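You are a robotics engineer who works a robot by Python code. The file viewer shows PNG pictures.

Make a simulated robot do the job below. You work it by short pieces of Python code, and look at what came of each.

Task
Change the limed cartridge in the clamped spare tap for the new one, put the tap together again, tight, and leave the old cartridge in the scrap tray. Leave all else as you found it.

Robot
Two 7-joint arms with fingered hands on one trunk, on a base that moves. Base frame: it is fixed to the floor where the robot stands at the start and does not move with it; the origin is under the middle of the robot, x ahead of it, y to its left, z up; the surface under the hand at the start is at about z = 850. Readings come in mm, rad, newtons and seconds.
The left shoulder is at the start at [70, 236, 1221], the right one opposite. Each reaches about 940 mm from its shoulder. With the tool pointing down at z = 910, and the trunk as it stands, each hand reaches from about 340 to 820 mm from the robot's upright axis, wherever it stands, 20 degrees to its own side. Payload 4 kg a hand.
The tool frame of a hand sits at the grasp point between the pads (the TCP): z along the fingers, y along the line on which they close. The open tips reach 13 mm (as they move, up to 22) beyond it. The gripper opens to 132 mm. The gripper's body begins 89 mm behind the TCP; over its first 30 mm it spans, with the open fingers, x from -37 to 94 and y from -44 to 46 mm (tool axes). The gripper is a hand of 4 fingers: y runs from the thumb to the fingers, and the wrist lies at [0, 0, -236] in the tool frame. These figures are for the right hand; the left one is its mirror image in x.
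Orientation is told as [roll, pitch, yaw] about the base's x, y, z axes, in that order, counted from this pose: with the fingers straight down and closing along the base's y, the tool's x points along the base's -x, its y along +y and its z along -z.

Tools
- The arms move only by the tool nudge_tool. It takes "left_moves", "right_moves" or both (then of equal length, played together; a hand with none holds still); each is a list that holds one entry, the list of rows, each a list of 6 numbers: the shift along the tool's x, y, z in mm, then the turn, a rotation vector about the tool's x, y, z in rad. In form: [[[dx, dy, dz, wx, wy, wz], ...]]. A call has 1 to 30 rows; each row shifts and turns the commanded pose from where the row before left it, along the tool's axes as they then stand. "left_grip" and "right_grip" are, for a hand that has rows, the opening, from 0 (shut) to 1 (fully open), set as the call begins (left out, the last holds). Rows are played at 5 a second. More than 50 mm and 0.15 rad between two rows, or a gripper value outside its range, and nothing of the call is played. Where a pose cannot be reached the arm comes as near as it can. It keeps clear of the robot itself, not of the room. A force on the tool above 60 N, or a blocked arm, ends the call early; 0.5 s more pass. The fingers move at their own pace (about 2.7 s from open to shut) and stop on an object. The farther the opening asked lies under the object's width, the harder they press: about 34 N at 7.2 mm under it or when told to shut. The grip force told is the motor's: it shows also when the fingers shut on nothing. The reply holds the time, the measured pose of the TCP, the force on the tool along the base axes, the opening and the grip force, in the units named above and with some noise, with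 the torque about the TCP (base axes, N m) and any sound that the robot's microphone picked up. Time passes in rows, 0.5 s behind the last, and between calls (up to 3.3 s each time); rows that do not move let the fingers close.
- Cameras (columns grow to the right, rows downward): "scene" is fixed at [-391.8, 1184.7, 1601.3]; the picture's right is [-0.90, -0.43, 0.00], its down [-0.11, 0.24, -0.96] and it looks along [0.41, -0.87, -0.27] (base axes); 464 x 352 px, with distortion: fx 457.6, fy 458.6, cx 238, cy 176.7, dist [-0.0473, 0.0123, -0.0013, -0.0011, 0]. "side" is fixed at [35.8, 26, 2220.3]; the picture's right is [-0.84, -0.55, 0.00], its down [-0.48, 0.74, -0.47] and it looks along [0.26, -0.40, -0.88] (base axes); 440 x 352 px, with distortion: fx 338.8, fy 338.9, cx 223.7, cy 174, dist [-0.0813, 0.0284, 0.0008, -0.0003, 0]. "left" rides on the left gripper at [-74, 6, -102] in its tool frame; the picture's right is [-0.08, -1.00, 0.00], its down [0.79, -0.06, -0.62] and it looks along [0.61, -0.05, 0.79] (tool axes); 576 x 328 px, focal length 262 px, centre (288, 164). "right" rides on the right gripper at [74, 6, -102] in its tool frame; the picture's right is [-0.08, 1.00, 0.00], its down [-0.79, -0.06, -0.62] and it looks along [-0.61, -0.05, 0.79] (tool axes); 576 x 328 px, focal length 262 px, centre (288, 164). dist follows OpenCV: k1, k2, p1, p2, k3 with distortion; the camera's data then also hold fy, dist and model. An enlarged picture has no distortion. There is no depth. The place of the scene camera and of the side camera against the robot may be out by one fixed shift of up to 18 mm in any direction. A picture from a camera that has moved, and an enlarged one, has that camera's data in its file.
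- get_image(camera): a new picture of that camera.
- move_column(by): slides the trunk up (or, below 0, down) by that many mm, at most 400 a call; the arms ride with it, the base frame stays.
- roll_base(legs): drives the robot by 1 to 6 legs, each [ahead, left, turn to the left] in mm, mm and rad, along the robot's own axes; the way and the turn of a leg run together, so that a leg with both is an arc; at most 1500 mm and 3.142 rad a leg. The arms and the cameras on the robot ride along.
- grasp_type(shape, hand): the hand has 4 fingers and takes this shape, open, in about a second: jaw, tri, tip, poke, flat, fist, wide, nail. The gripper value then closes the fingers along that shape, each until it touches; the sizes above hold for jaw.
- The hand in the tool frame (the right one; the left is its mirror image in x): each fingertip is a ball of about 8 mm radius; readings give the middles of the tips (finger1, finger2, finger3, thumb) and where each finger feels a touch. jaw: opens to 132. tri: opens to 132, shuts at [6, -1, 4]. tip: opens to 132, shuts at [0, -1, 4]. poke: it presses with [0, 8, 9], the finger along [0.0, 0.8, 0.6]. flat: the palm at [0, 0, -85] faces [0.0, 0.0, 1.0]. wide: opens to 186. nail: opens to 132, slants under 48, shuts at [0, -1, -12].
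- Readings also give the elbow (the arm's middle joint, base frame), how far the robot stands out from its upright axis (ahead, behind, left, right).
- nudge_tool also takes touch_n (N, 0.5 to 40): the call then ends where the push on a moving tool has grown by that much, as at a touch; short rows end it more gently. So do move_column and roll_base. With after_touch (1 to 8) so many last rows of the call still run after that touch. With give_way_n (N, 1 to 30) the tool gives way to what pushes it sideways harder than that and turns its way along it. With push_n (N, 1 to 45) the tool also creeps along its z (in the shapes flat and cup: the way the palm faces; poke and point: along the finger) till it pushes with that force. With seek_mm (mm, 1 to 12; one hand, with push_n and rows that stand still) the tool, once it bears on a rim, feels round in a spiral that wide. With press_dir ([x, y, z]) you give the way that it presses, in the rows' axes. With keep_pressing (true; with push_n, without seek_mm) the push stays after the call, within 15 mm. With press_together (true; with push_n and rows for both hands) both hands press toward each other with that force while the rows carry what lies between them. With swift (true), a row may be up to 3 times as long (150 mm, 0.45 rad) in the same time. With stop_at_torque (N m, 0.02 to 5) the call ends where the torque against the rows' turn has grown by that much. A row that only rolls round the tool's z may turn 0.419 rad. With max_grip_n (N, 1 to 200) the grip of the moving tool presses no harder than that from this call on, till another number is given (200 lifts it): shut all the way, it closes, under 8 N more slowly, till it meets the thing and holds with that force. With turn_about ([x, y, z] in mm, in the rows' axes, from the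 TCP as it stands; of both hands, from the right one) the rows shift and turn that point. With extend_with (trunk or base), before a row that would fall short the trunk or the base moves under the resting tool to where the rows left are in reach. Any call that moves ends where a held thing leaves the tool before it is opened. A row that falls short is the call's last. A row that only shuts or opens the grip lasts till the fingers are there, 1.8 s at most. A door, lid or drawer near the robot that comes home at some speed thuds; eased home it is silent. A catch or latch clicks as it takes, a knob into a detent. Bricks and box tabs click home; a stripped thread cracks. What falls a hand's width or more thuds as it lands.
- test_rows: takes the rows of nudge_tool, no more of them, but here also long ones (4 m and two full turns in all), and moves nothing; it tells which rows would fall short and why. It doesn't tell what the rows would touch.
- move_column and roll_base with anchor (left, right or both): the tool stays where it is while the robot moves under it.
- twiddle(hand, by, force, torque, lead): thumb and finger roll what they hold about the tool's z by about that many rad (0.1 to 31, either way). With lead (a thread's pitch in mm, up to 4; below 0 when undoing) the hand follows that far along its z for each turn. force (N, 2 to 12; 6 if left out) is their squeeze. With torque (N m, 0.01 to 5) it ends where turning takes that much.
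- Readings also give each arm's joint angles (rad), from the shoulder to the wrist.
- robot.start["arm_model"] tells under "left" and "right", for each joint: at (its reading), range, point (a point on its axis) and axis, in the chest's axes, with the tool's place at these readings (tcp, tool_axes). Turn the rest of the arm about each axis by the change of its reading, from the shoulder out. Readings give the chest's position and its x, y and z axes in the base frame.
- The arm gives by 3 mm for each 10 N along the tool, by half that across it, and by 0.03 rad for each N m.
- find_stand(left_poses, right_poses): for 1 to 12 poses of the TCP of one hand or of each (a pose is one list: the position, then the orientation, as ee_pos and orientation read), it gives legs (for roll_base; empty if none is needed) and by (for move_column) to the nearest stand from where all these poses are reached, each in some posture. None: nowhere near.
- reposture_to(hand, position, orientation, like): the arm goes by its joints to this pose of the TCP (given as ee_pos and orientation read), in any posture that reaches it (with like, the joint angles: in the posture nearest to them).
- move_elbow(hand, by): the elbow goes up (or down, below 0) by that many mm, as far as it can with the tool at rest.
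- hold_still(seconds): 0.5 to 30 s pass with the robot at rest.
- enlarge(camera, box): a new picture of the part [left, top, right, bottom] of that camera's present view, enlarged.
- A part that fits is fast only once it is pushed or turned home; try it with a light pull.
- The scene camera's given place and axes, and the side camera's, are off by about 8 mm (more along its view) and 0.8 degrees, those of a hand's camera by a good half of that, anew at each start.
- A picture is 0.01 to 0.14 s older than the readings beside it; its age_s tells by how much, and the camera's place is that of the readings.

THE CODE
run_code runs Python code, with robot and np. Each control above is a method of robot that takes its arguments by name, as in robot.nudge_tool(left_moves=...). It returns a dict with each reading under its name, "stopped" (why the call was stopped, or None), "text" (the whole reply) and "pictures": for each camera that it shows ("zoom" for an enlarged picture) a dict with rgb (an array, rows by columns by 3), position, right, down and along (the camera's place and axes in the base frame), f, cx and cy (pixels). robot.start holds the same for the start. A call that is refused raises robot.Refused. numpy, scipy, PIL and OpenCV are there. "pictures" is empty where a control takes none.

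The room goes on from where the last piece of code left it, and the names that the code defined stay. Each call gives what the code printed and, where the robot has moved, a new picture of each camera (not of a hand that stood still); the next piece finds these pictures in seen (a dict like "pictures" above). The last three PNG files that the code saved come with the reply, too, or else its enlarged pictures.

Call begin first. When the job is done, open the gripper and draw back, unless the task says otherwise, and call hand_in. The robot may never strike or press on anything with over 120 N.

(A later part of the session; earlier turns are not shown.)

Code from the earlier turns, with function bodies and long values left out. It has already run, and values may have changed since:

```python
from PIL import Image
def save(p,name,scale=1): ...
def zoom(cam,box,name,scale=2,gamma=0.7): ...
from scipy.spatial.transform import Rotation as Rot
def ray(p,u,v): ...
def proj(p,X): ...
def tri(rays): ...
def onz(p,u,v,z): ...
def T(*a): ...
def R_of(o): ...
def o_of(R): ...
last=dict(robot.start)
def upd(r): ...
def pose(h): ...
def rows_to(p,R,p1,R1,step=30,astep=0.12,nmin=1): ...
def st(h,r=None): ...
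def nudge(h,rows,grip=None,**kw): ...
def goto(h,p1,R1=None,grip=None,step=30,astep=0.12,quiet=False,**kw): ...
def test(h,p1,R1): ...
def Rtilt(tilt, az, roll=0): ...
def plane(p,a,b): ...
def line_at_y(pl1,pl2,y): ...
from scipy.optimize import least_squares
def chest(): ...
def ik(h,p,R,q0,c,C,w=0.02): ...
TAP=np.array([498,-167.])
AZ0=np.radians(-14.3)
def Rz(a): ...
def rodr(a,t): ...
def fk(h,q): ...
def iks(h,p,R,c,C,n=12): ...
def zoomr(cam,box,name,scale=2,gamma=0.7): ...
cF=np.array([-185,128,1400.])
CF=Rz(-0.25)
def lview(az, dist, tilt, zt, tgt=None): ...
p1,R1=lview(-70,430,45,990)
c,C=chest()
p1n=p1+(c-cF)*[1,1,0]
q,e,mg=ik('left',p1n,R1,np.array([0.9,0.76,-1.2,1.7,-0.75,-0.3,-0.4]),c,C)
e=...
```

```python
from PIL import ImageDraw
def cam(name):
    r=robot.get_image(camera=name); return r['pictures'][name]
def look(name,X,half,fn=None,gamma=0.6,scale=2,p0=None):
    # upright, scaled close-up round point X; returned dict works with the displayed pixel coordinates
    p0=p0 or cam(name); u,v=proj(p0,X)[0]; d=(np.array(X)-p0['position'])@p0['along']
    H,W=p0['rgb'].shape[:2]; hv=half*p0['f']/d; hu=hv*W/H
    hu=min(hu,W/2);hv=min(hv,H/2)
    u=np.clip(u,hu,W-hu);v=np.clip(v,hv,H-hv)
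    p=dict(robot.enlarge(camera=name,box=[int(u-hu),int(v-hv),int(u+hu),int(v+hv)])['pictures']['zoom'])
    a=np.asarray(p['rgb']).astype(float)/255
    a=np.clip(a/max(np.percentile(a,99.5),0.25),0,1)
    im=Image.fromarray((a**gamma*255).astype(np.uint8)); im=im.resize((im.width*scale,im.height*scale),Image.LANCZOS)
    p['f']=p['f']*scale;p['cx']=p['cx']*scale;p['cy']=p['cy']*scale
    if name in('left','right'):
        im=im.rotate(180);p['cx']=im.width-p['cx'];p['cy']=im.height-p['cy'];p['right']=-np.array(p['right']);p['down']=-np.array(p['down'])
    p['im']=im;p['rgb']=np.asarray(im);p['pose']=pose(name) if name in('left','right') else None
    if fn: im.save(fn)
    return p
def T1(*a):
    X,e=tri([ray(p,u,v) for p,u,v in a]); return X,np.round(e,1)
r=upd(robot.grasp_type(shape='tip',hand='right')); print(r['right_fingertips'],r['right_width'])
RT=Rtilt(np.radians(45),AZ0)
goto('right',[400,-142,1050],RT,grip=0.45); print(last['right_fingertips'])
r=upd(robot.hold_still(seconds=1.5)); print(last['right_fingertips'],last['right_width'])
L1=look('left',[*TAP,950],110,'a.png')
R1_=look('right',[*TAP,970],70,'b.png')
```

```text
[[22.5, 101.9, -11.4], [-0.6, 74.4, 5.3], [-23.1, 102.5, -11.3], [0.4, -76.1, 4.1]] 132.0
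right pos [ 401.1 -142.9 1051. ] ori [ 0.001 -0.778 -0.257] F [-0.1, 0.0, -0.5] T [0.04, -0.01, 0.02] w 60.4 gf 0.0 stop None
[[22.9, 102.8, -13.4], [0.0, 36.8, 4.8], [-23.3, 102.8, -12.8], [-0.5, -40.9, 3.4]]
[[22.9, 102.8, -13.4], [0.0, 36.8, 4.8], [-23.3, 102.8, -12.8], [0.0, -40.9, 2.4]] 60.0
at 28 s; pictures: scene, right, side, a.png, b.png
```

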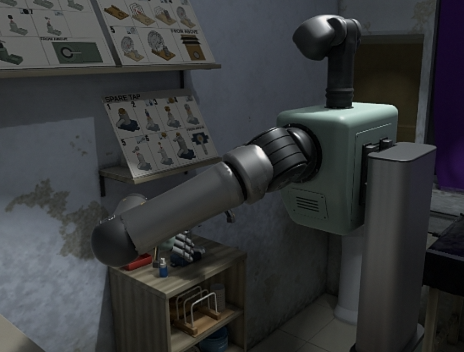

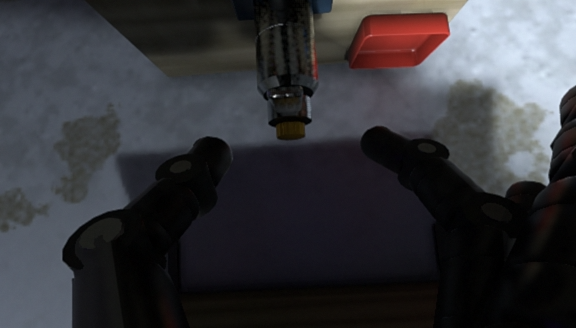

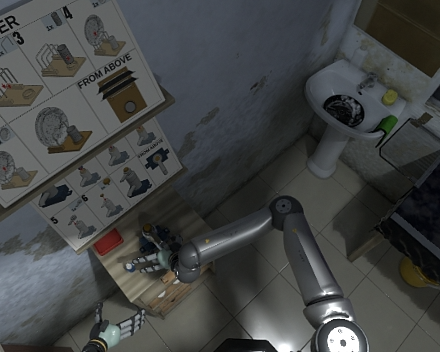

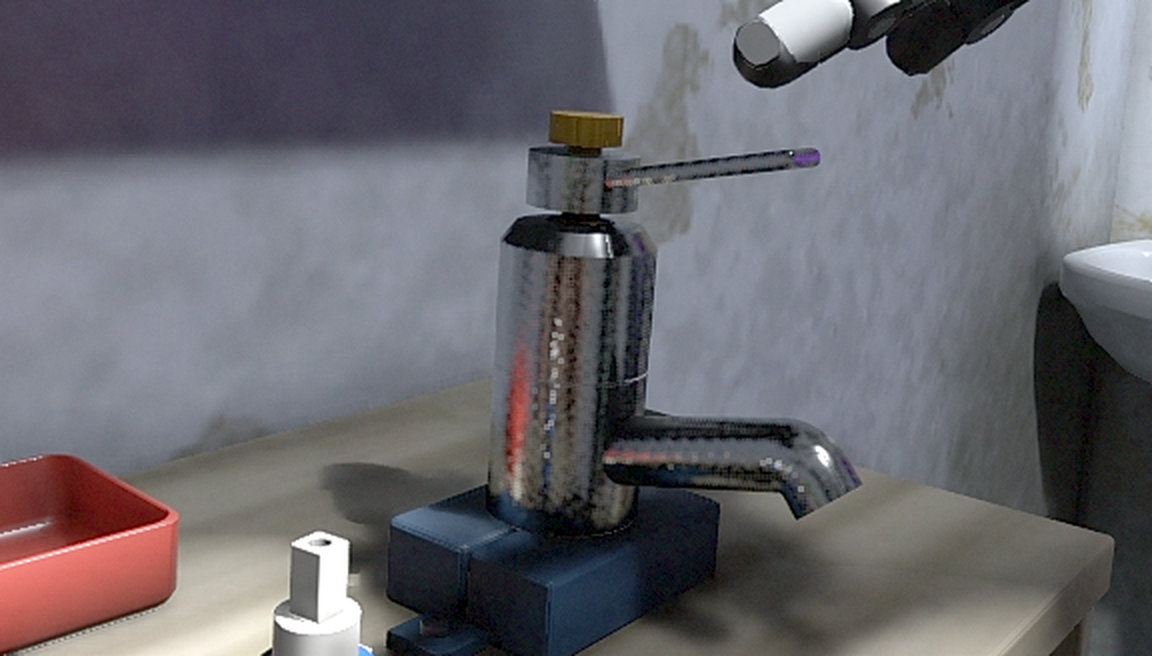

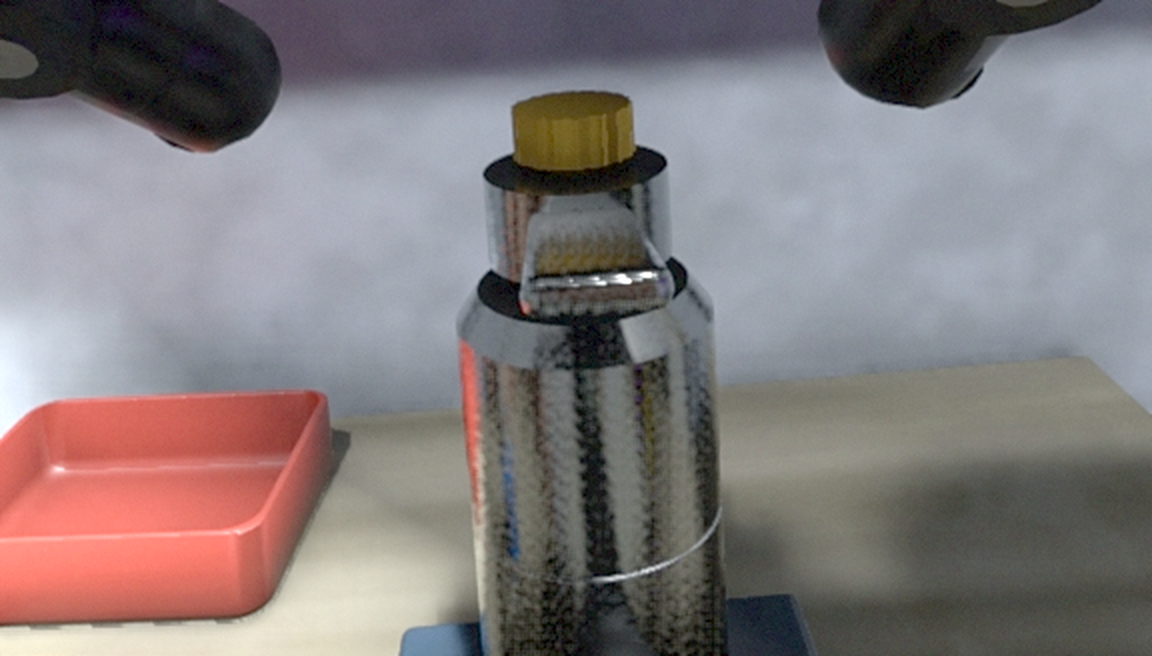

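```python
X,e=T1((L1,587,113),(R1_,572,101));print(X,e)
def axz(p,u,v,ax):
    # nearest point of the ray to a vertical axis: signed radial offset and height
    o,d=ray(p,u,v);n=np.linalg.norm(d[:2]);t=(np.array(ax)-o[:2])@d[:2]/n**2;P=o+d*t
    w=np.array(ax)-o[:2];return round(float((w[0]*d[1]-w[1]*d[0])/n),2),round(float(P[2]),2)
for nm,u,v in [('head top',550,113),('head top',623,116),('head bot',549,142),('head bot',622,146),('hub top',528,149),('hub top',639,157),('hub bot',527,204),('hub bot',637,209),('cover top',517,217),('cover top',641,225),('cover sh',501,240),('cover sh',658,250),('seam',647,372),('body bot',488,510),('body bot',636,520),('lever tip',820,157)]:
    print('L',nm,axz(L1,u,v,X[:2]))
for nm,u,v in [('head top',512,105),('head top',632,99),('head bot',514,160),('head bot',635,154),('hub top',484,174),('hub top',667,162),('cover top',478,292),('cover top',687,275),('cover sh',457,322),('cover sh',714,305),('seam',722,510)]:
    print('R',nm,axz(R1_,u,v,X[:2]))
print(last['right_ee_pos'],R1_['position'],L1['position'])
```

```text
[ 498.727 -169.562 1020.132] [1.7 1.7]
L head top (12.68, 1021.11)
L head top (-11.57, 1021.5)
L head bot (12.49, 1011.46)
L head bot (-11.84, 1011.52)
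L hub top (19.34, 1008.77)
L hub top (-17.71, 1008.22)
L hub bot (18.72, 990.33)
L hub bot (-18.13, 990.77)
L cover top (21.83, 985.79)
L cover top (-19.8, 985.48)
L cover sh (26.78, 977.8)
L cover sh (-26.01, 977.46)
L seam (-24.99, 935.43)
L body bot (26.62, 883.7)
L body bot (-24.52, 883.1)
L lever tip (-76.58, 1012.72)
R head top (12.34, 1018.47)
R head top (-12.73, 1018.21)
R head bot (12.68, 1006.7)
R head bot (-12.77, 1006.4)
R hub top (19.12, 1004.35)
R hub top (-19.38, 1004.52)
R cover top (22.1, 978.96)
R cover top (-22.47, 979.82)
R cover sh (26.95, 973.09)
R cover sh (-27.88, 973.31)
R seam (-27.73, 926.61)
[400.8, -142.8, 1051.0] [ 282.6 -106.4 1070.6] [ 335.2  223.5 1045.2]
at 28 s; pictures: none, as the robot has not moved
```

```python
NV=np.array([np.cos(AZ0),np.sin(AZ0),0]);TV=np.array([-np.sin(AZ0),np.cos(AZ0),0]);ZV=np.array([0,0,1.])
def boxpts(a,b): 
    return [[x,y,z] for x in np.linspace(a[0],b[0],3) for y in np.linspace(a[1],b[1],3) for z in np.linspace(a[2],b[2],4)]
HP=np.array(boxpts([-45,-48,-140],[42,48,-85])+boxpts([52,-15,-128],[97,28,-85])+boxpts([-35,-85,-89],[35,111,-15])
  +[[42*np.cos(a),42*np.sin(a),z] for a in np.linspace(0,6.28,13) for z in np.linspace(-140,-200,5)]
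  +[[58*np.cos(a)*np.cos(b),58*np.sin(a)*np.cos(b),-236+58*np.sin(b)] for a in np.linspace(0,6.28,13) for b in np.linspace(-1.4,1.4,7)])
def clear(p,R,h='right'):
    P=(HP*[1 if h=='right' else -1,1,1])@R.T+np.array(p)
    s=P@NV;t=P@TV;z=P[:,2]
    ds=(503+np.maximum(0,z-1230)*0.4)-s;dz=1204-z;dt=t-190
    D=np.stack([ds,dz,dt],1);d=np.where((D>0).any(1),np.linalg.norm(np.maximum(D,0),axis=1),D.max(1))
    return round(float(d.min()),1),round(float(z.min()-850),1)
def Rw(az,tilt=45): return Rtilt(np.radians(tilt),AZ0+np.radians(az))
for tilt in(30,35,40,45,50,55):
    print(tilt,[clear([*TAP,1020],Rw(a,tilt))[0] for a in(0,20,30,40,50,60,70)],clear([*TAP,1060],Rw(0,tilt)),clear([420,-250,860],Rw(0,tilt)))
AX=np.array([498.5,-169.])
VW=[]
def viewpose(az,tilt,back,up):
    R=Rw(az,tilt);dirh=np.array([np.cos(AZ0+np.radians(az)),np.sin(AZ0+np.radians(az)),0])
    return np.array([*AX,1015])-dirh*back+ZV*up,R
plan=[(0,45,40,35),(20,45,40,35),(40,45,40,35),(40,35,100,50),(0,35,100,50),(-40,35,100,50),(-40,45,40,35),(-20,45,40,35),(0,35,20,30),(0,55,60,40)]
for v in plan: print(v,clear(*viewpose(*v)))
```

```text
30 [32.0, 29.0, 22.2, 13.2, -2.1, -14.3, -32.6] (10.2, 205.5) (150.5, 5.5)
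35 [47.1, 42.9, 36.3, 26.3, 8.6, -8.5, -26.0] (22.1, 202.2) (169.4, 2.2)
40 [59.1, 50.1, 47.9, 39.0, 19.9, 0.4, -15.5] (31.7, 199.0) (189.4, -1.0)
45 [70.6, 59.2, 54.8, 52.1, 33.2, 8.9, -5.8] (42.4, 195.9) (210.2, -4.1)
50 [82.8, 69.8, 63.8, 60.1, 46.0, 19.5, 0.0] (52.2, 190.3) (231.2, -9.7)
55 [93.8, 81.3, 74.2, 68.8, 59.7, 34.5, 11.1] (61.1, 179.3) (252.4, -20.7)
(0, 45, 40, 35) (77.1, 185.9)
(20, 45, 40, 35) (62.0, 185.9)
(40, 45, 40, 35) (37.5, 185.9)
(40, 35, 100, 50) (49.2, 207.2)
(0, 35, 100, 50) (100.1, 207.2)
(-40, 35, 100, 50) (46.0, 207.2)
(-40, 45, 40, 35) (37.5, 185.9)
(-20, 45, 40, 35) (62.0, 185.9)
(0, 35, 20, 30) (45.6, 187.2)
(0, 55, 60, 40) (103.7, 174.3)
at 28 s; pictures: none, as the robot has not moved
```

```python
def safe(h,p1,R1,mn=15):
    p,R=pose(h);rv=Rot.from_matrix(R.T@R1).as_rotvec()
    cs=[clear(p+(np.array(p1)-p)*f,R@Rot.from_rotvec(rv*f).as_matrix(),h) for f in np.linspace(0,1,8)]
    m=min(c[0] for c in cs);mz=min(c[1] for c in cs)
    assert m>mn,('shelf',m)
    return m,mz
def go(h,p1,R1=None,**kw):
    if R1 is None:R1=pose(h)[1]
    safe(h,p1,R1); r=goto(h,p1,R1,**kw)
    if 'out of reach' in r['text']: print([l for l in r['text'].split('\n') if 'out of reach' in l])
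    return r
def avgpose(h,n=4):
    P=[];O=[]
    for i in range(n):
        r=upd(robot.hold_still(seconds=0.5));P.append(r[h+'_ee_pos']);O.append(R_of(r[h+'_orientation']))
    return np.mean(P,0),Rot.from_matrix(np.array(O)).mean().as_matrix()
VW=[]
for v in plan:
    r=go('right',*viewpose(*v),quiet=True,step=25,astep=0.1)
    if r['stopped']: print(r['stopped']);break
    ap=avgpose('right')
    p=look('right',[*AX,1005],32,gamma=0.8);p['ap']=ap;VW.append(p)
    print(v,ap[0]-viewpose(*v)[0],Rot.from_matrix(ap[1]@viewpose(*v)[1].T).as_rotvec(),last['right_joint angles'])
def sheet(ims,fn,cols=3,s=0.4):
    w,h=int(ims[0].width*s),int(ims[0].height*s);rows=(len(ims)+cols-1)//cols
    S=Image.new('RGB',(w*cols,h*rows))
    for i,im in enumerate(ims):S.paste(im.resize((w,h),Image.LANCZOS),((i%cols)*w,(i//cols)*h))
    S.save(fn)
sheet([p['im'] for p in VW],'a.png')
```

```text
(0, 45, 40, 35) [-0.939  1.92  -0.725] [-0.002 -0.006  0.004] [1.445, 0.543, -1.754, 1.674, -0.862, -0.815, 0.887]
(20, 45, 40, 35) [-0.798 -1.552 -0.025] [ 0.004 -0.     0.004] [1.485, 0.724, -1.845, 1.705, -0.525, -0.504, 0.386]
(40, 45, 40, 35) [1.793 0.896 0.625] [-0.004 -0.001 -0.003] [1.511, 0.775, -1.897, 1.578, -0.417, -0.112, 0.037]
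(40, 35, 100, 50) [ 0.333 -0.109 -0.05 ] [-0.001  0.003  0.001] [1.623, 0.853, -1.901, 1.691, -0.672, -0.075, 0.106]
(0, 35, 100, 50) [-0.373 -0.15  -0.425] [-0.001 -0.006  0.001] [1.63, 0.527, -1.845, 1.815, -1.117, -0.595, 1.215]
(-40, 35, 100, 50) [1.304 0.767 0.525] [0.003 0.012 0.004] [1.765, -0.113, -2.107, 1.22, -1.377, -0.175, 2.03]
(-40, 45, 40, 35) [-0.858 -0.183  0.325] [-0.    -0.004 -0.005] [1.686, -0.15, -2.239, 1.101, -1.321, -0.323, 2.021]
(-20, 45, 40, 35) [-0.981 -1.116  0.4  ] [-0.001 -0.003  0.   ] [1.752, 0.117, -2.196, 1.494, -1.115, -0.557, 1.758]
(0, 35, 20, 30) [ 0.455 -0.74   0.2  ] [ 0.001 -0.005  0.   ] [1.754, 0.34, -2.176, 1.497, -0.787, -0.356, 1.14]
(0, 55, 60, 40) [-1.384  0.68   0.   ] [0.005 0.005 0.001] [1.7, 0.454, -2.199, 1.827, -0.642, -0.939, 1.147]
at 63 s; pictures: scene, right, side, a.png
```

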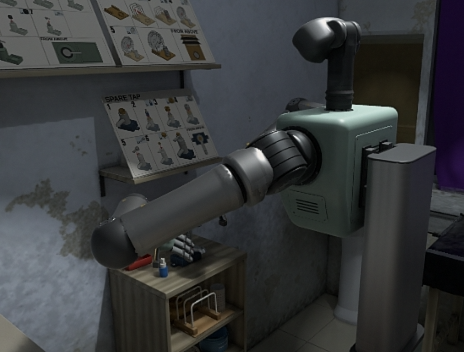

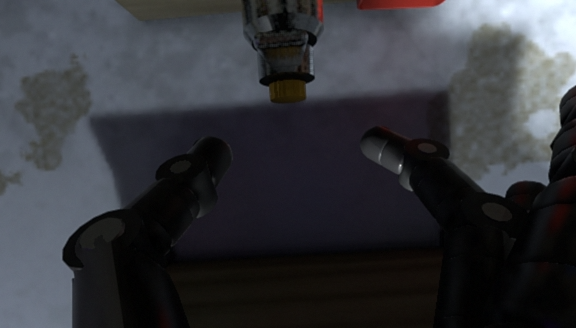

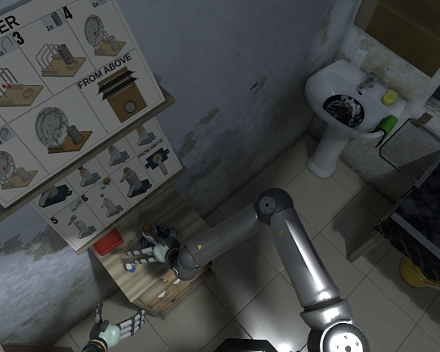

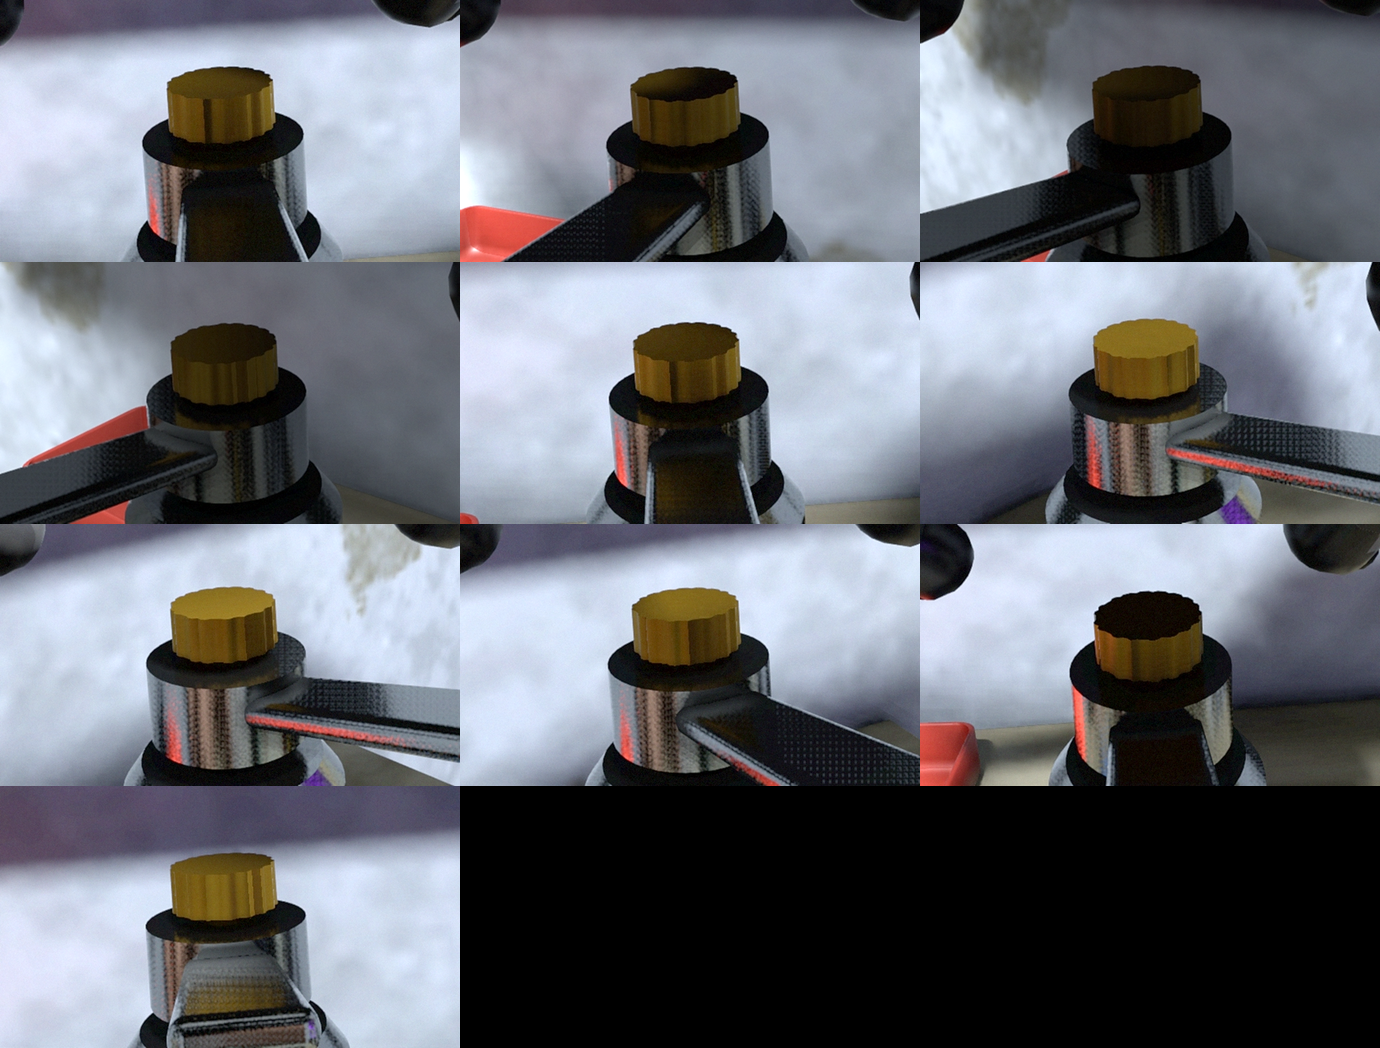

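```python
from scipy.ndimage import map_coordinates, gaussian_filter
cps=[];cRs=[]
for p in VW:
    P,R=p['ap'];cps.append(R.T@(p['position']-P));cRs.append(R.T@np.stack([p['right'],p['down'],p['along']],1))
print(np.mean(cps,0),np.std(cps,0))
CP={'right':np.mean(cps,0)};CR={'right':Rot.from_matrix(np.array(cRs)).mean().as_matrix()}
print(CR, np.std(Rot.from_matrix(np.array([c@CR['right'].T for c in cRs])).as_rotvec(),0))
def recam(p,cal,h='right'):
    P,R=p['ap'];q=dict(p);M=R@CR[h]@Rot.from_rotvec(cal[3:6]).as_matrix()
    q['position']=P+R@(CP[h]+cal[:3]);q['right'],q['down'],q['along']=M.T;return q
def edgepts(q,c,r,z0,z1,parts):
    # outline points of an upright cylinder; returns 3D points and 3D outward helper points
    w=q['position'][:2]-c;D=np.linalg.norm(w);a0=np.arctan2(w[1],w[0]);at=np.arccos(r/D);P=[];Q=[]
    def pt(a,z,rr=r):return [c[0]+rr*np.cos(a),c[1]+rr*np.sin(a),z]
    if 'side' in parts:
        for sg in(1,-1):
            for z in np.linspace(z0,z1,8)[1:-1]:P.append(pt(a0+sg*at,z));Q.append(pt(a0+sg*at,z+0.1))
    if 'back' in parts:
        for a in np.linspace(at+.15,2*np.pi-at-.15,16):P.append(pt(a0+a,z1));Q.append(pt(a0+a+.01,z1))
    if 'front' in parts:
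        for a in np.linspace(-at+.15,at-.15,16):P.append(pt(a0+a,z1));Q.append(pt(a0+a+.01,z1))
    if 'foot' in parts:
        for a in np.linspace(-at+.15,at-.15,16):P.append(pt(a0+a,z0));Q.append(pt(a0+a+.01,z0))
    return np.array(P),np.array(Q)
def findedges(q,P,Q,rng_=14):
    if 'g' not in q: q['g']=gaussian_filter(q['rgb'].astype(float),(1.5,1.5,0))
    a=proj(q,P);t=proj(q,Q)-a;t/=np.linalg.norm(t,axis=1)[:,None];n=np.stack([t[:,1],-t[:,0]],1)
    s=np.arange(-rng_,rng_+.1,0.5);xy=a[:,None]+n[:,None]*s[None,:,None]
    v=np.stack([map_coordinates(q['g'][...,k],[xy[...,1]-.5,xy[...,0]-.5],order=1,mode='nearest') for k in range(3)],-1)
    g=np.linalg.norm(np.gradient(v,axis=1),axis=-1);i=g.argmax(1)
    return a+n*s[i][:,None],n,np.minimum(g.max(1)/3,1)
for p in VW:p['g']=gaussian_filter(p['rgb'].astype(float),(1.5,1.5,0))
def model(q,x):
    A=edgepts(q,x[:2],x[3],x[2]-7,x[2],['side','back']);B=edgepts(q,x[:2],x[5],x[4]-9,x[4],['side'])
    C_=edgepts(q,x[:2],x[5],x[4]-9,x[4],['back']);k=[0,1,2,13,14,15]
    return np.r_[A[0],B[0],C_[0][k]],np.r_[A[1],B[1],C_[1][k]]
x=np.array([498.5,-169,1018.4,12.3,1005,19, 0,0,0,0,0,0.])
for rr in(30,20,10,6,5):
    E=[findedges(recam(p,x[6:]),*model(recam(p,x[6:]),x),rr) for p in VW]
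    def f(x):
        out=[]
        for p,(e,n,w) in zip(VW,E):
            q=recam(p,x[6:]);out.append(((proj(q,model(q,x)[0])-e)*n).sum(1)*w)
        return np.r_[np.concatenate(out),x[6:9]/3*6,x[9:]/0.007*6]
    s=least_squares(f,x,loss='soft_l1',f_scale=2,x_scale=[1]*9+[.005]*3);x=s.x
    print(x,np.median(np.abs(s.fun)))
ims=[]
for p in VW:
    q=recam(p,x[6:]);im=p['im'].copy();d=ImageDraw.Draw(im)
    for u,v in proj(q,model(q,x)[0]):d.ellipse([u-3,v-3,u+3,v+3],fill=(0,255,0))
    ims.append(im.crop((300,100,850,560)))
sheet(ims,'a.png',4,0.6)
```

```text
[  73.576    5.432 -101.091] [0.871 0.718 0.725]
{'right': array([[ 0.077,  0.785, -0.615],
       [-0.997,  0.061, -0.047],
       [ 0.   ,  0.616,  0.787]])} [0.001 0.002 0.001]
[ 497.149 -174.39  1014.138   12.358 1001.333   18.709   -1.985   -6.728    6.61    -0.009   -0.007   -0.006] 3.253663825915362
[ 497.139 -174.181 1013.539   12.431 1000.793   18.827   -1.194   -6.452    7.15    -0.007   -0.007   -0.009] 2.731846798545348
[ 497.166 -174.162 1013.615   12.445 1000.844   18.869   -1.259   -6.486    7.028   -0.008   -0.007   -0.008] 2.517686216801149
[ 497.193 -174.117 1013.791   12.442 1001.019   18.872   -1.371   -6.488    7.01    -0.007   -0.008   -0.008] 2.3546751953308425
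[ 497.175 -174.021 1013.568   12.466 1000.799   18.889   -1.099   -6.414    7.023   -0.007   -0.008   -0.009] 2.266770623304809
at 63 s; pictures: a.png
```

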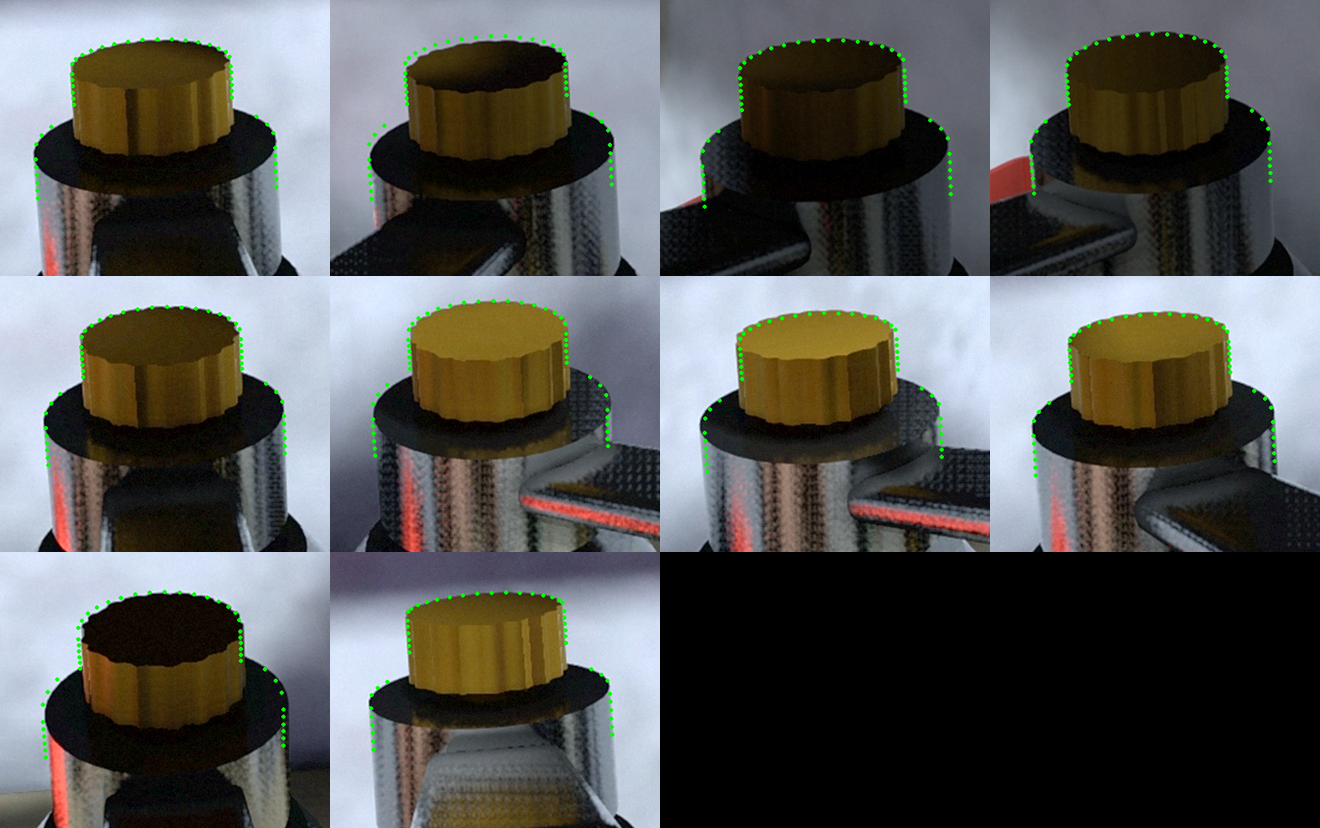

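```python
go('right',*viewpose(0,45,60,20))
def settle_tips(h,n=5):
    T_=[];P=[];O=[]
    for i in range(n):
        r=upd(robot.hold_still(seconds=0.5));T_.append(r[h+'_fingertips']);P.append(r[h+'_ee_pos']);O.append(R_of(r[h+'_orientation']))
    return np.mean(T_,0),(np.mean(P,0),Rot.from_matrix(np.array(O)).mean().as_matrix())
def drawball(d,q,X,r,col):
    w=X-q['position'];D=np.linalg.norm(w);w/=D;a=np.cross(w,ZV);a/=np.linalg.norm(a);b=np.cross(w,a)
    pts=proj(q,[X+r*(a*np.cos(t)+b*np.sin(t)) for t in np.linspace(0,6.283,40)])
    for u,v in pts:d.ellipse([u-1.5,v-1.5,u+1.5,v+1.5],fill=col)
FT=[]
for g,nm in((0.1,'a.png'),(0.3,'b.png')):
    nudge('right',[[0]*6]*8,grip=g);tips,ap=settle_tips('right');print(tips,last['right_width'])
    p=look('right',ap[0],26,gamma=0.55);p['ap']=ap;p['tips']=tips;FT.append(p)
    im=p['im'].copy();d=ImageDraw.Draw(im)
    for cal,col in((np.zeros(6),(255,0,0)),(x[6:],(0,255,0))):
        for k in(1,3):drawball(d,recam(p,cal),ap[0]+ap[1]@tips[k],8,col)
    im.save(nm)
```

```text
right pos [ 442.  -155.2 1035.3] ori [-0.005 -0.792 -0.244] F [-0.2, -0.8, 1.0] T [-0.02, 0.03, -0.01] w 60.0 gf 0.0 stop None
[[ 22.7 101.7 -12. ]
 [ -0.3  15.3   5.8]
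 [-23.1 101.7 -12.2]
 [  0.  -15.9   3.6]] 13.0
[[ 22.7 101.7 -12. ]
 [ -0.7  28.1   5.1]
 [-23.1 101.7 -12.2]
 [  0.2 -29.    4.2]] 38.8
at 74 s; pictures: scene, right, side, a.png, b.png
```

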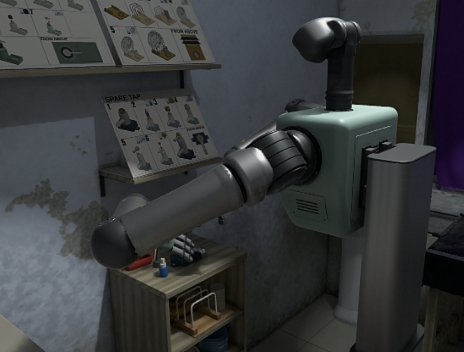

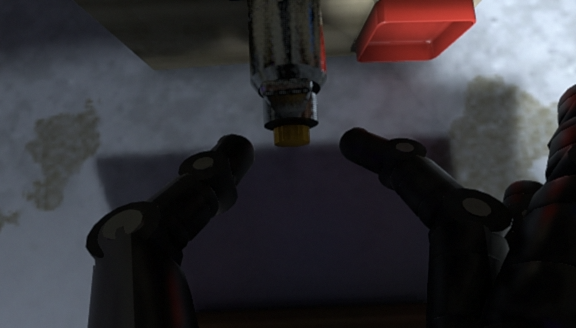

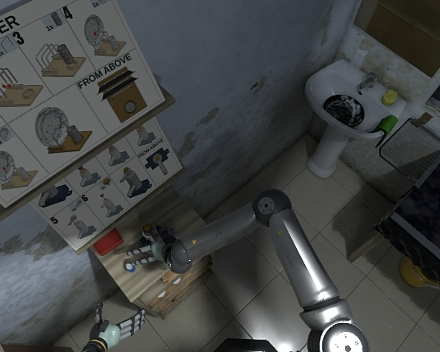

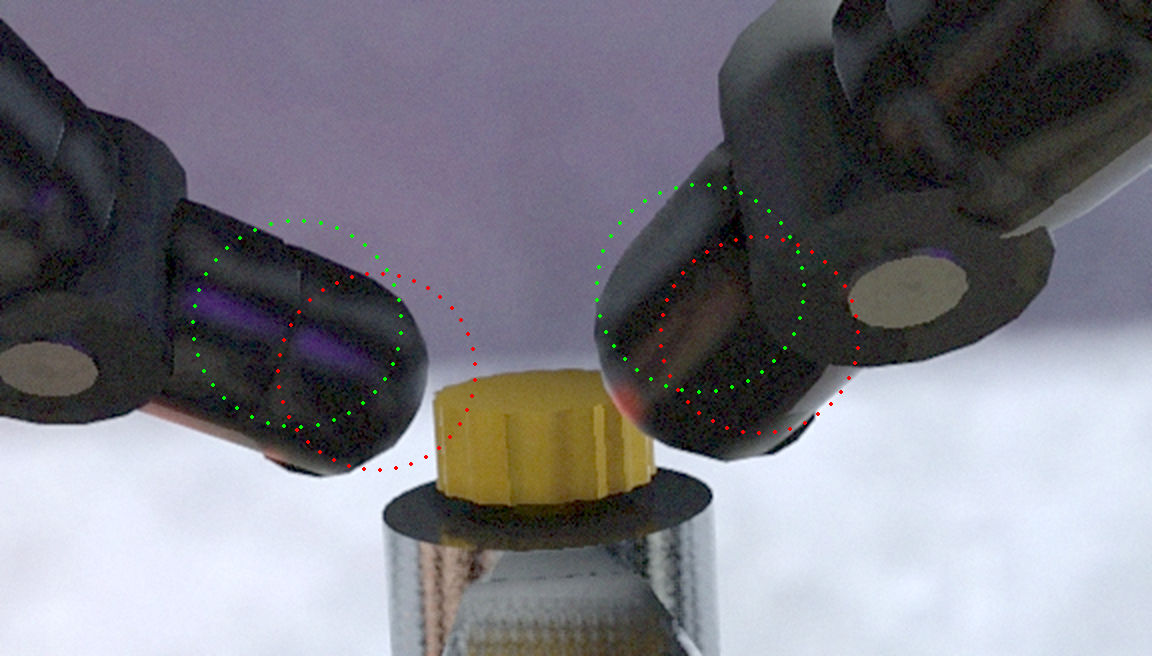

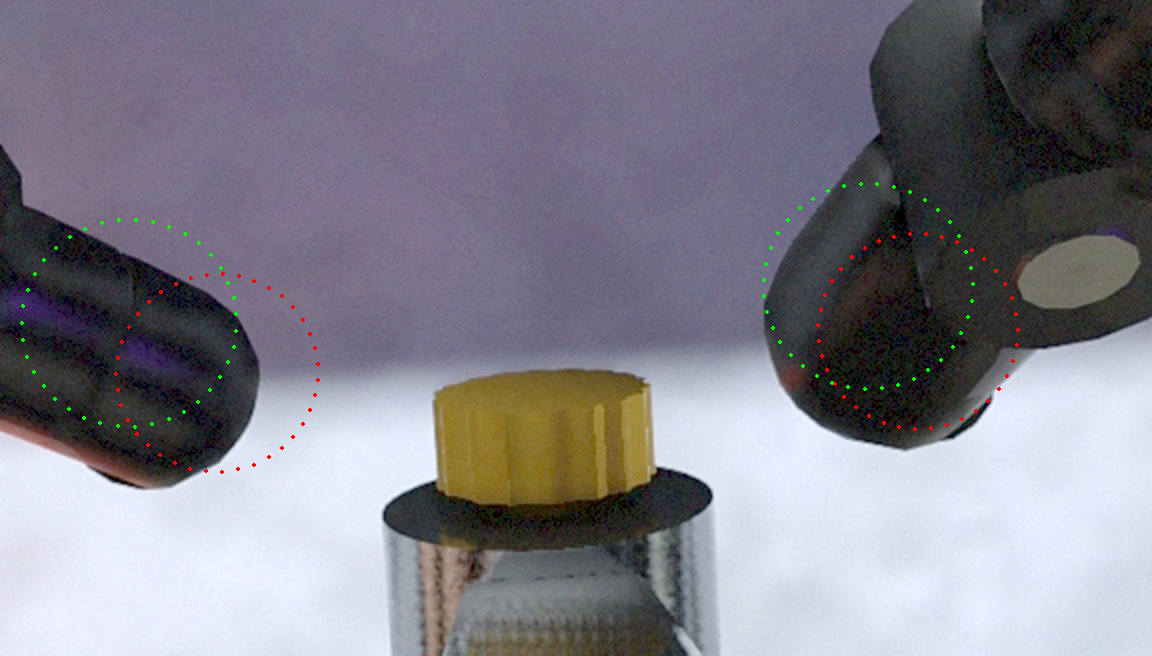

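```python
obs=[(FT[0],1,(323,368)),(FT[0],3,(712,343)),(FT[1],1,(155,376)),(FT[1],3,(880,333))]
for rr in(20,10,6,5):
    E=[findedges(recam(p,x[6:]),*model(recam(p,x[6:]),x),rr) for p in VW]
    def f(x):
        out=[]
        for p,(e,n,w) in zip(VW,E):
            q=recam(p,x[6:]);out.append(((proj(q,model(q,x)[0])-e)*n).sum(1)*w/4)
        for p,k,uv in obs: out.append((proj(recam(p,x[6:]),p['ap'][0]+p['ap'][1]@p['tips'][k])[0]-uv)/3)
        return np.r_[np.concatenate(out),x[6:9]/3*2,x[9:]/0.007*2]
    s=least_squares(f,x,x_scale=[1]*9+[.005]*3);x=s.x
    print(x,np.median(np.abs(s.fun))*4,s.fun[-14:-6]*3)
CAL={'right':x[6:].copy()};AX=x[:2].copy();ZH=x[2];ZHUB=x[4]
for p,(e,n,w) in zip(VW,E):
    q=recam(p,x[6:]);res=((proj(q,model(q,x)[0])-e)*n).sum(1)
    print(np.linalg.lstsq(n,res,rcond=None)[0])
```

```text
[ 497.237 -173.587 1017.217   12.504 1004.483   18.823   -3.928   -5.215    3.595   -0.01    -0.004   -0.011] 3.0003597043446764 [-10.77    4.078  -1.663  -4.453  -8.883  -4.538  -4.273   3.378]
[ 497.337 -173.73  1017.217   12.485 1004.36    18.907   -4.      -5.197    3.678   -0.01    -0.004   -0.011] 3.020047733477778 [-11.589   4.295  -2.108  -4.218  -9.889  -4.339  -4.601   3.63 ]
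[ 497.343 -173.625 1017.218   12.507 1004.334   18.963   -3.798   -5.189    3.421   -0.01    -0.004   -0.012] 2.7771822443195777 [-10.186   3.987  -1.751  -4.2    -8.002  -4.748  -4.65    3.754]
[ 497.324 -173.514 1017.242   12.538 1004.377   18.976   -3.705   -5.197    3.333   -0.01    -0.005   -0.012] 2.6785777792075525 [-9.109  3.882 -1.082 -4.146 -6.712 -4.909 -4.112  3.864]
[ 0.793 -2.289]
[-2.582 -5.187]
[3.505 0.337]
[-0.003  1.992]
[0.236 0.336]
[-2.205  0.129]
[4.596 3.944]
[0.245 3.457]
[-3.602  0.138]
[ 0.566 -3.386]
at 74 s; pictures: none, as the robot has not moved
```

```python
GT=np.array([0,-0.5,4.6])
def gp(G,az,tilt=45):
    R=Rw(az,tilt);return np.array(G,float)-R@GT,R
def fine(h,p1,R1,tol=0.35,n=4,**kw):
    for i in range(n):
        P,R=avgpose(h,3);e=np.array(p1)-P;rv=Rot.from_matrix(R.T@R1).as_rotvec()
        if np.linalg.norm(e)<tol and np.linalg.norm(rv)<0.003:break
        nudge(h,[[float(a) for a in np.r_[R.T@e,rv]]],**kw)
    else: P,R=avgpose(h,3);e=np.array(p1)-P;rv=Rot.from_matrix(R.T@R1).as_rotvec()
    return e.round(2),rv.round(4)
def W(mm): return mm/132
def rlook(X,half,fn=None,**kw):
    ap=avgpose('right',2);p=look('right',X,half,fn,**kw);p['ap']=ap;return recam(p,CAL['right'])
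nudge('right',[[0]*6]*3,grip=W(42))
go('right',*gp([*AX,1040],-35))
go('right',*gp([*AX,1014],-35),step=10,touch_n=4)
print(fine('right',*gp([*AX,1014],-35)))
a=rlook([*AX,1008],35,'a.png');b=look('left',[*AX,1008],45,'b.png');print(last['text'])
```

```text
right pos [ 496.1 -171.5 1044.1] ori [-0.002 -0.781 -0.866] F [-0.3, 0.4, 0.5] T [0.04, 0.02, 0.0] w 41.2 gf 0.1 stop None
right pos [ 496.7 -170.1 1016.9] ori [ 0.    -0.783 -0.858] F [-0.6, 0.9, 0.0] T [-0.01, 0.0, -0.01] w 41.2 gf 0.1 stop None
(array([ 0.52, -0.86, -0.31]), array([-0.007, -0.004,  0.   ]))
t: 88.1
left_ee_pos: [382.4, 108.8, 1025.0]
left_orientation: [0.004, 0.784, 1.922]
left_force: [0.8, 0.0, 0.2]
left_mean force: [-0.22, 0.16, -0.03]
left_ft_torque: [-0.01, 0.01, 0.02]
left_width: 131.9
left_grasp_force: 0.1
left_shape: jaw
left_fingertips: [[-23.4, 74.3, 5.8], [0.2, 74.0, 5.2], [23.3, 73.7, 5.2], [0.4, -76.3, 3.5]]
left_joint angles: [0.831, 1.004, -1.133, 1.946, -0.71, -0.211, -0.391]
left_elbow: [165.8, 562.8, 1272.1]
right_ee_pos: [495.1, -169.9, 1017.5]
right_orientation: [-0.007, -0.781, -0.86]
right_force: [0.4, 0.2, -0.3]
right_mean force: [0.16, -0.22, 0.23]
right_ft_torque: [0.03, -0.03, -0.04]
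right_width: 41.2
right_grasp_force: 0.0
right_shape: tip
right_fingertips: [[22.7, 101.7, -12.0], [-0.6, 29.1, 4.8], [-23.1, 101.7, -12.2], [0.0, -30.0, 3.7]]
right_joint angles: [1.47, 0.024, -1.929, 0.998, -1.262, -0.677, 1.639]
right_elbow: [163.1, -185.9, 1357.8]
trunk travel left (down, up): [-884.0, 56.0]
robot x, y, heading: [-185.6, 124.7, -0.246]
stands out: [812.0, 288.0, 594.0, 301.0]
chest position: [-180.8, 127.7, 1405.1]
chest axes: [[0.9684, -0.2494, -0.0039], [0.2494, 0.9684, -0.0013], [0.0041, 0.0002, 1.0]]
at 88 s; pictures: scene, right, side, a.png, b.png
```

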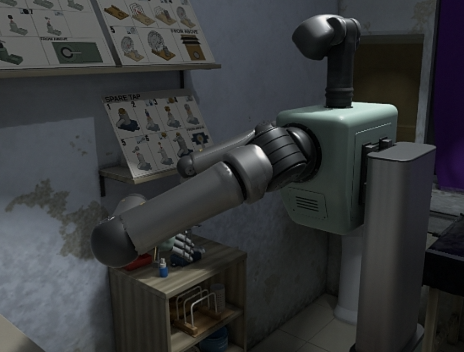

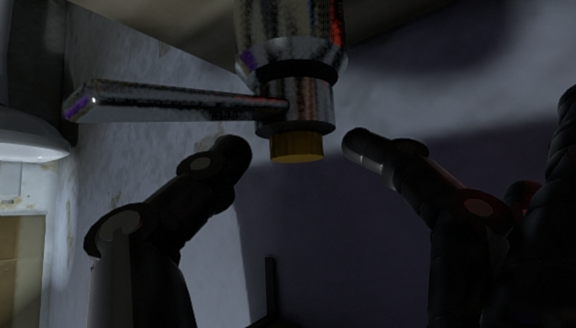

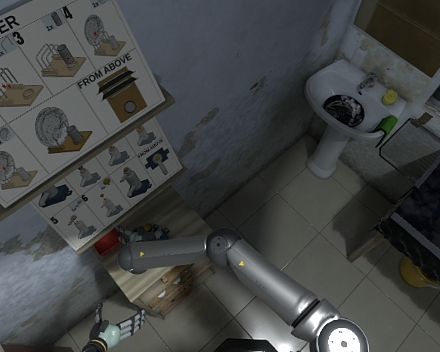

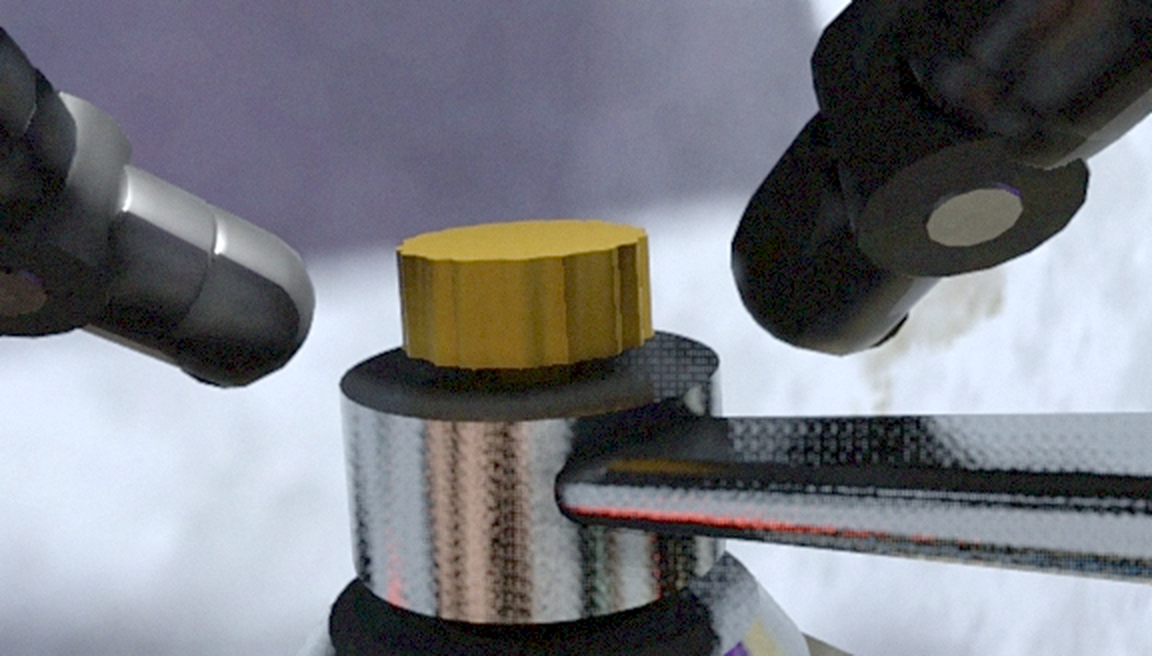

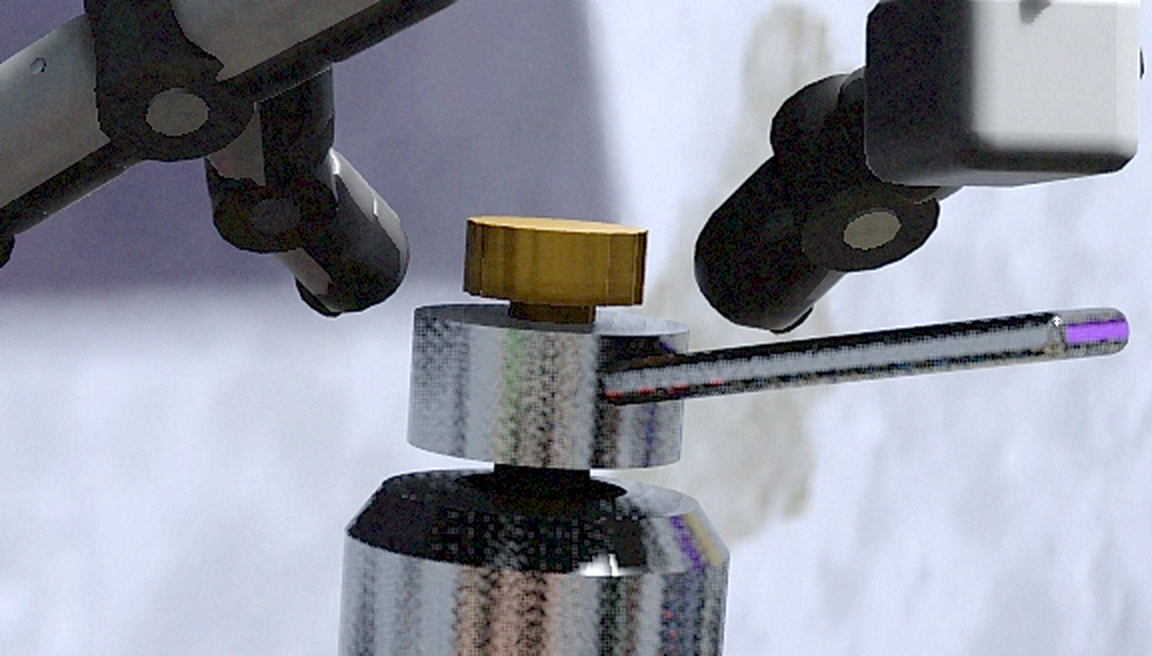

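```python
r=nudge('right',[[0]*6]*6,grip=W(14),max_grip_n=20)
def rtext(r,h='right'):
    print('\n'.join(l for l in r['text'].split('\n') if not l.startswith(('left_' if h=='right' else 'right_','chest','stands','robot x','trunk',h+'_shape',h+'_elbow','at '))))
rtext(r)
r=upd(robot.hold_still(seconds=1));rtext(r)
a=rlook([*AX,1008],35,'a.png')
```

```text
t: 90.4
right_ee_pos: [495.2, -170.2, 1017.3]
right_orientation: [0.001, -0.783, -0.865]
right_force: [0.0, -1.5, -0.4]
right_mean force: [-0.06, -0.52, 0.0]
right_ft_torque: [0.14, -0.16, 0.03]
right_width: 20.8
right_grasp_force: 20.2
right_fingertips: [[22.4, 82.2, 2.9], [-0.2, 17.9, 5.0], [-23.0, 82.5, 1.9], [0.2, -19.1, 2.1]]
right_touch: [-, [3.2, 16.2, 10.7], -, [-0.2, -11.5, 4.2]]
right_joint angles: [1.471, 0.03, -1.929, 1.005, -1.258, -0.681, 1.641]
right joints allow a turn about the tool's z of: [4.538, -4.887]
t: 91.4
right_ee_pos: [495.2, -170.2, 1017.3]
right_orientation: [0.001, -0.783, -0.865]
right_force: [-0.3, -0.9, -0.2]
right_mean force: [-0.3, -0.96, 0.16]
right_ft_torque: [0.08, -0.14, 0.02]
right_width: 20.8
right_grasp_force: 20.8
right_fingertips: [[23.0, 78.8, 3.4], [-0.2, 17.9, 5.0], [-23.4, 78.5, 4.3], [0.2, -19.1, 2.1]]
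right_touch: [-, [3.7, 15.9, 10.8], -, [-0.2, -11.9, 3.6]]
right_joint angles: [1.471, 0.028, -1.929, 1.005, -1.258, -0.681, 1.641]
at 92 s; pictures: scene, right, side, a.png
```

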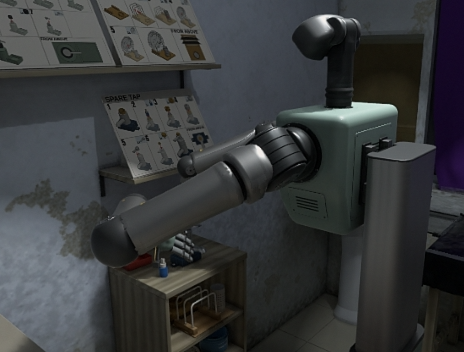

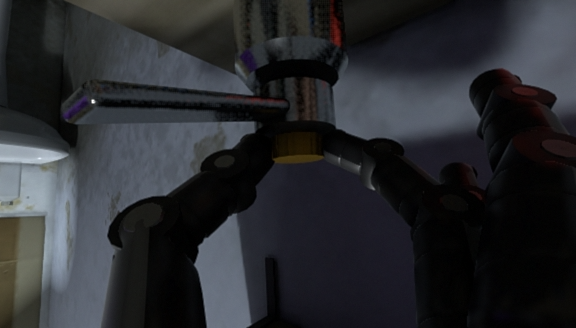

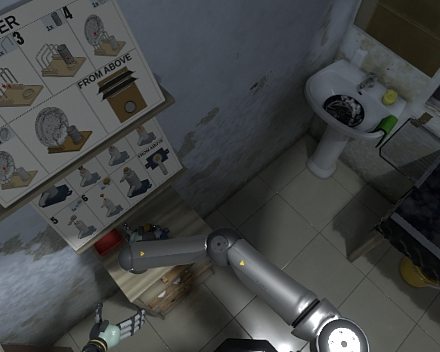

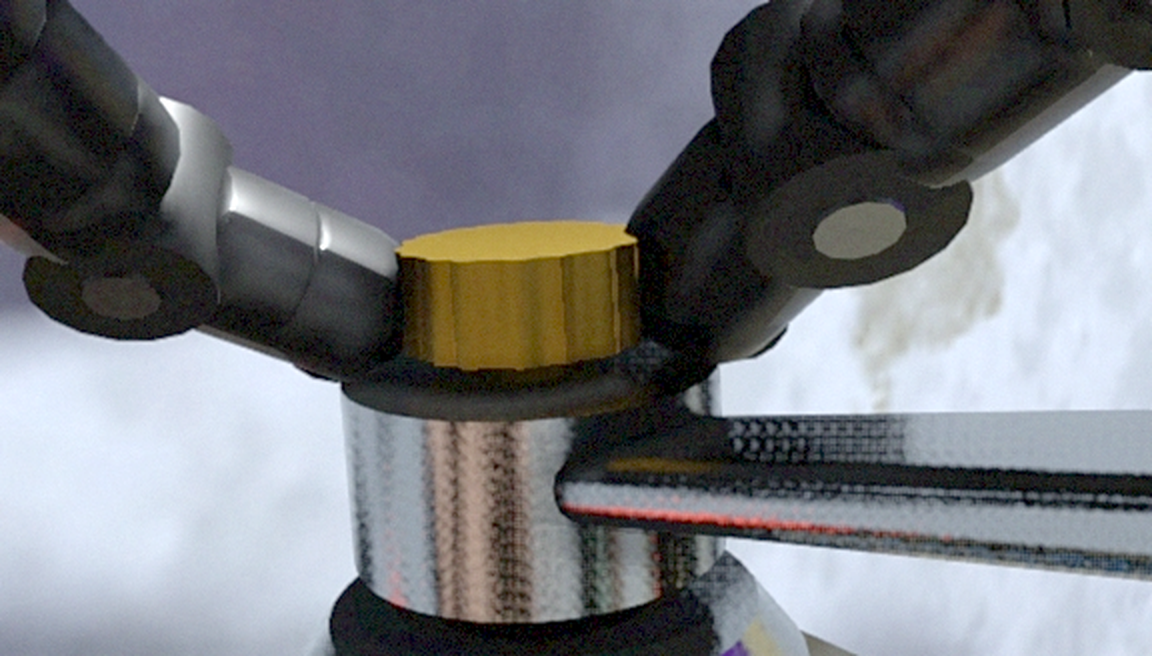

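```python
def wmove(h,d,n=1,still=0,**kw):
    R=pose(h)[1];row=[float(a) for a in R.T@np.array(d,float)/n]+[0,0,0]
    return nudge(h,[row]*n+[[0]*6]*still,**kw)
nudge('right',[[0]*6]*3,grip=W(34))
wmove('right',[0,0,1.5],still=2);st('right')
r=nudge('right',[[0]*6]*6,grip=W(14),max_grip_n=20);rtext(r)
print(r['right_touch'])
```

```text
right pos [ 495.9 -170.1 1017.3] ori [-0.006 -0.782 -0.86 ] F [0.2, -0.1, 0.3] T [-0.04, -0.04, -0.02] w 33.2 gf 0.2 stop None
t: 97.8
right_ee_pos: [496.2, -170.2, 1017.0]
right_orientation: [-0.001, -0.789, -0.861]
right_force: [-1.1, 0.8, 0.6]
right_mean force: [0.26, -0.06, 0.08]
right_ft_torque: [0.09, -0.1, 0.07]
right_width: 21.1
right_grasp_force: 20.0
right_fingertips: [[23.2, 78.9, 4.4], [0.5, 17.8, 4.6], [-23.1, 79.3, 4.3], [0.5, -19.0, 2.8]]
right_touch: [-, [3.6, 15.0, 10.8], -, [-0.4, -13.0, 3.2]]
right_joint angles: [1.473, 0.031, -1.929, 1.014, -1.26, -0.688, 1.646]
right joints allow a turn about the tool's z of: [4.538, -4.887]
[None, [3.6, 15.0, 10.8], None, [-0.4, -13.0, 3.2]]
at 98 s; pictures: scene, side
```

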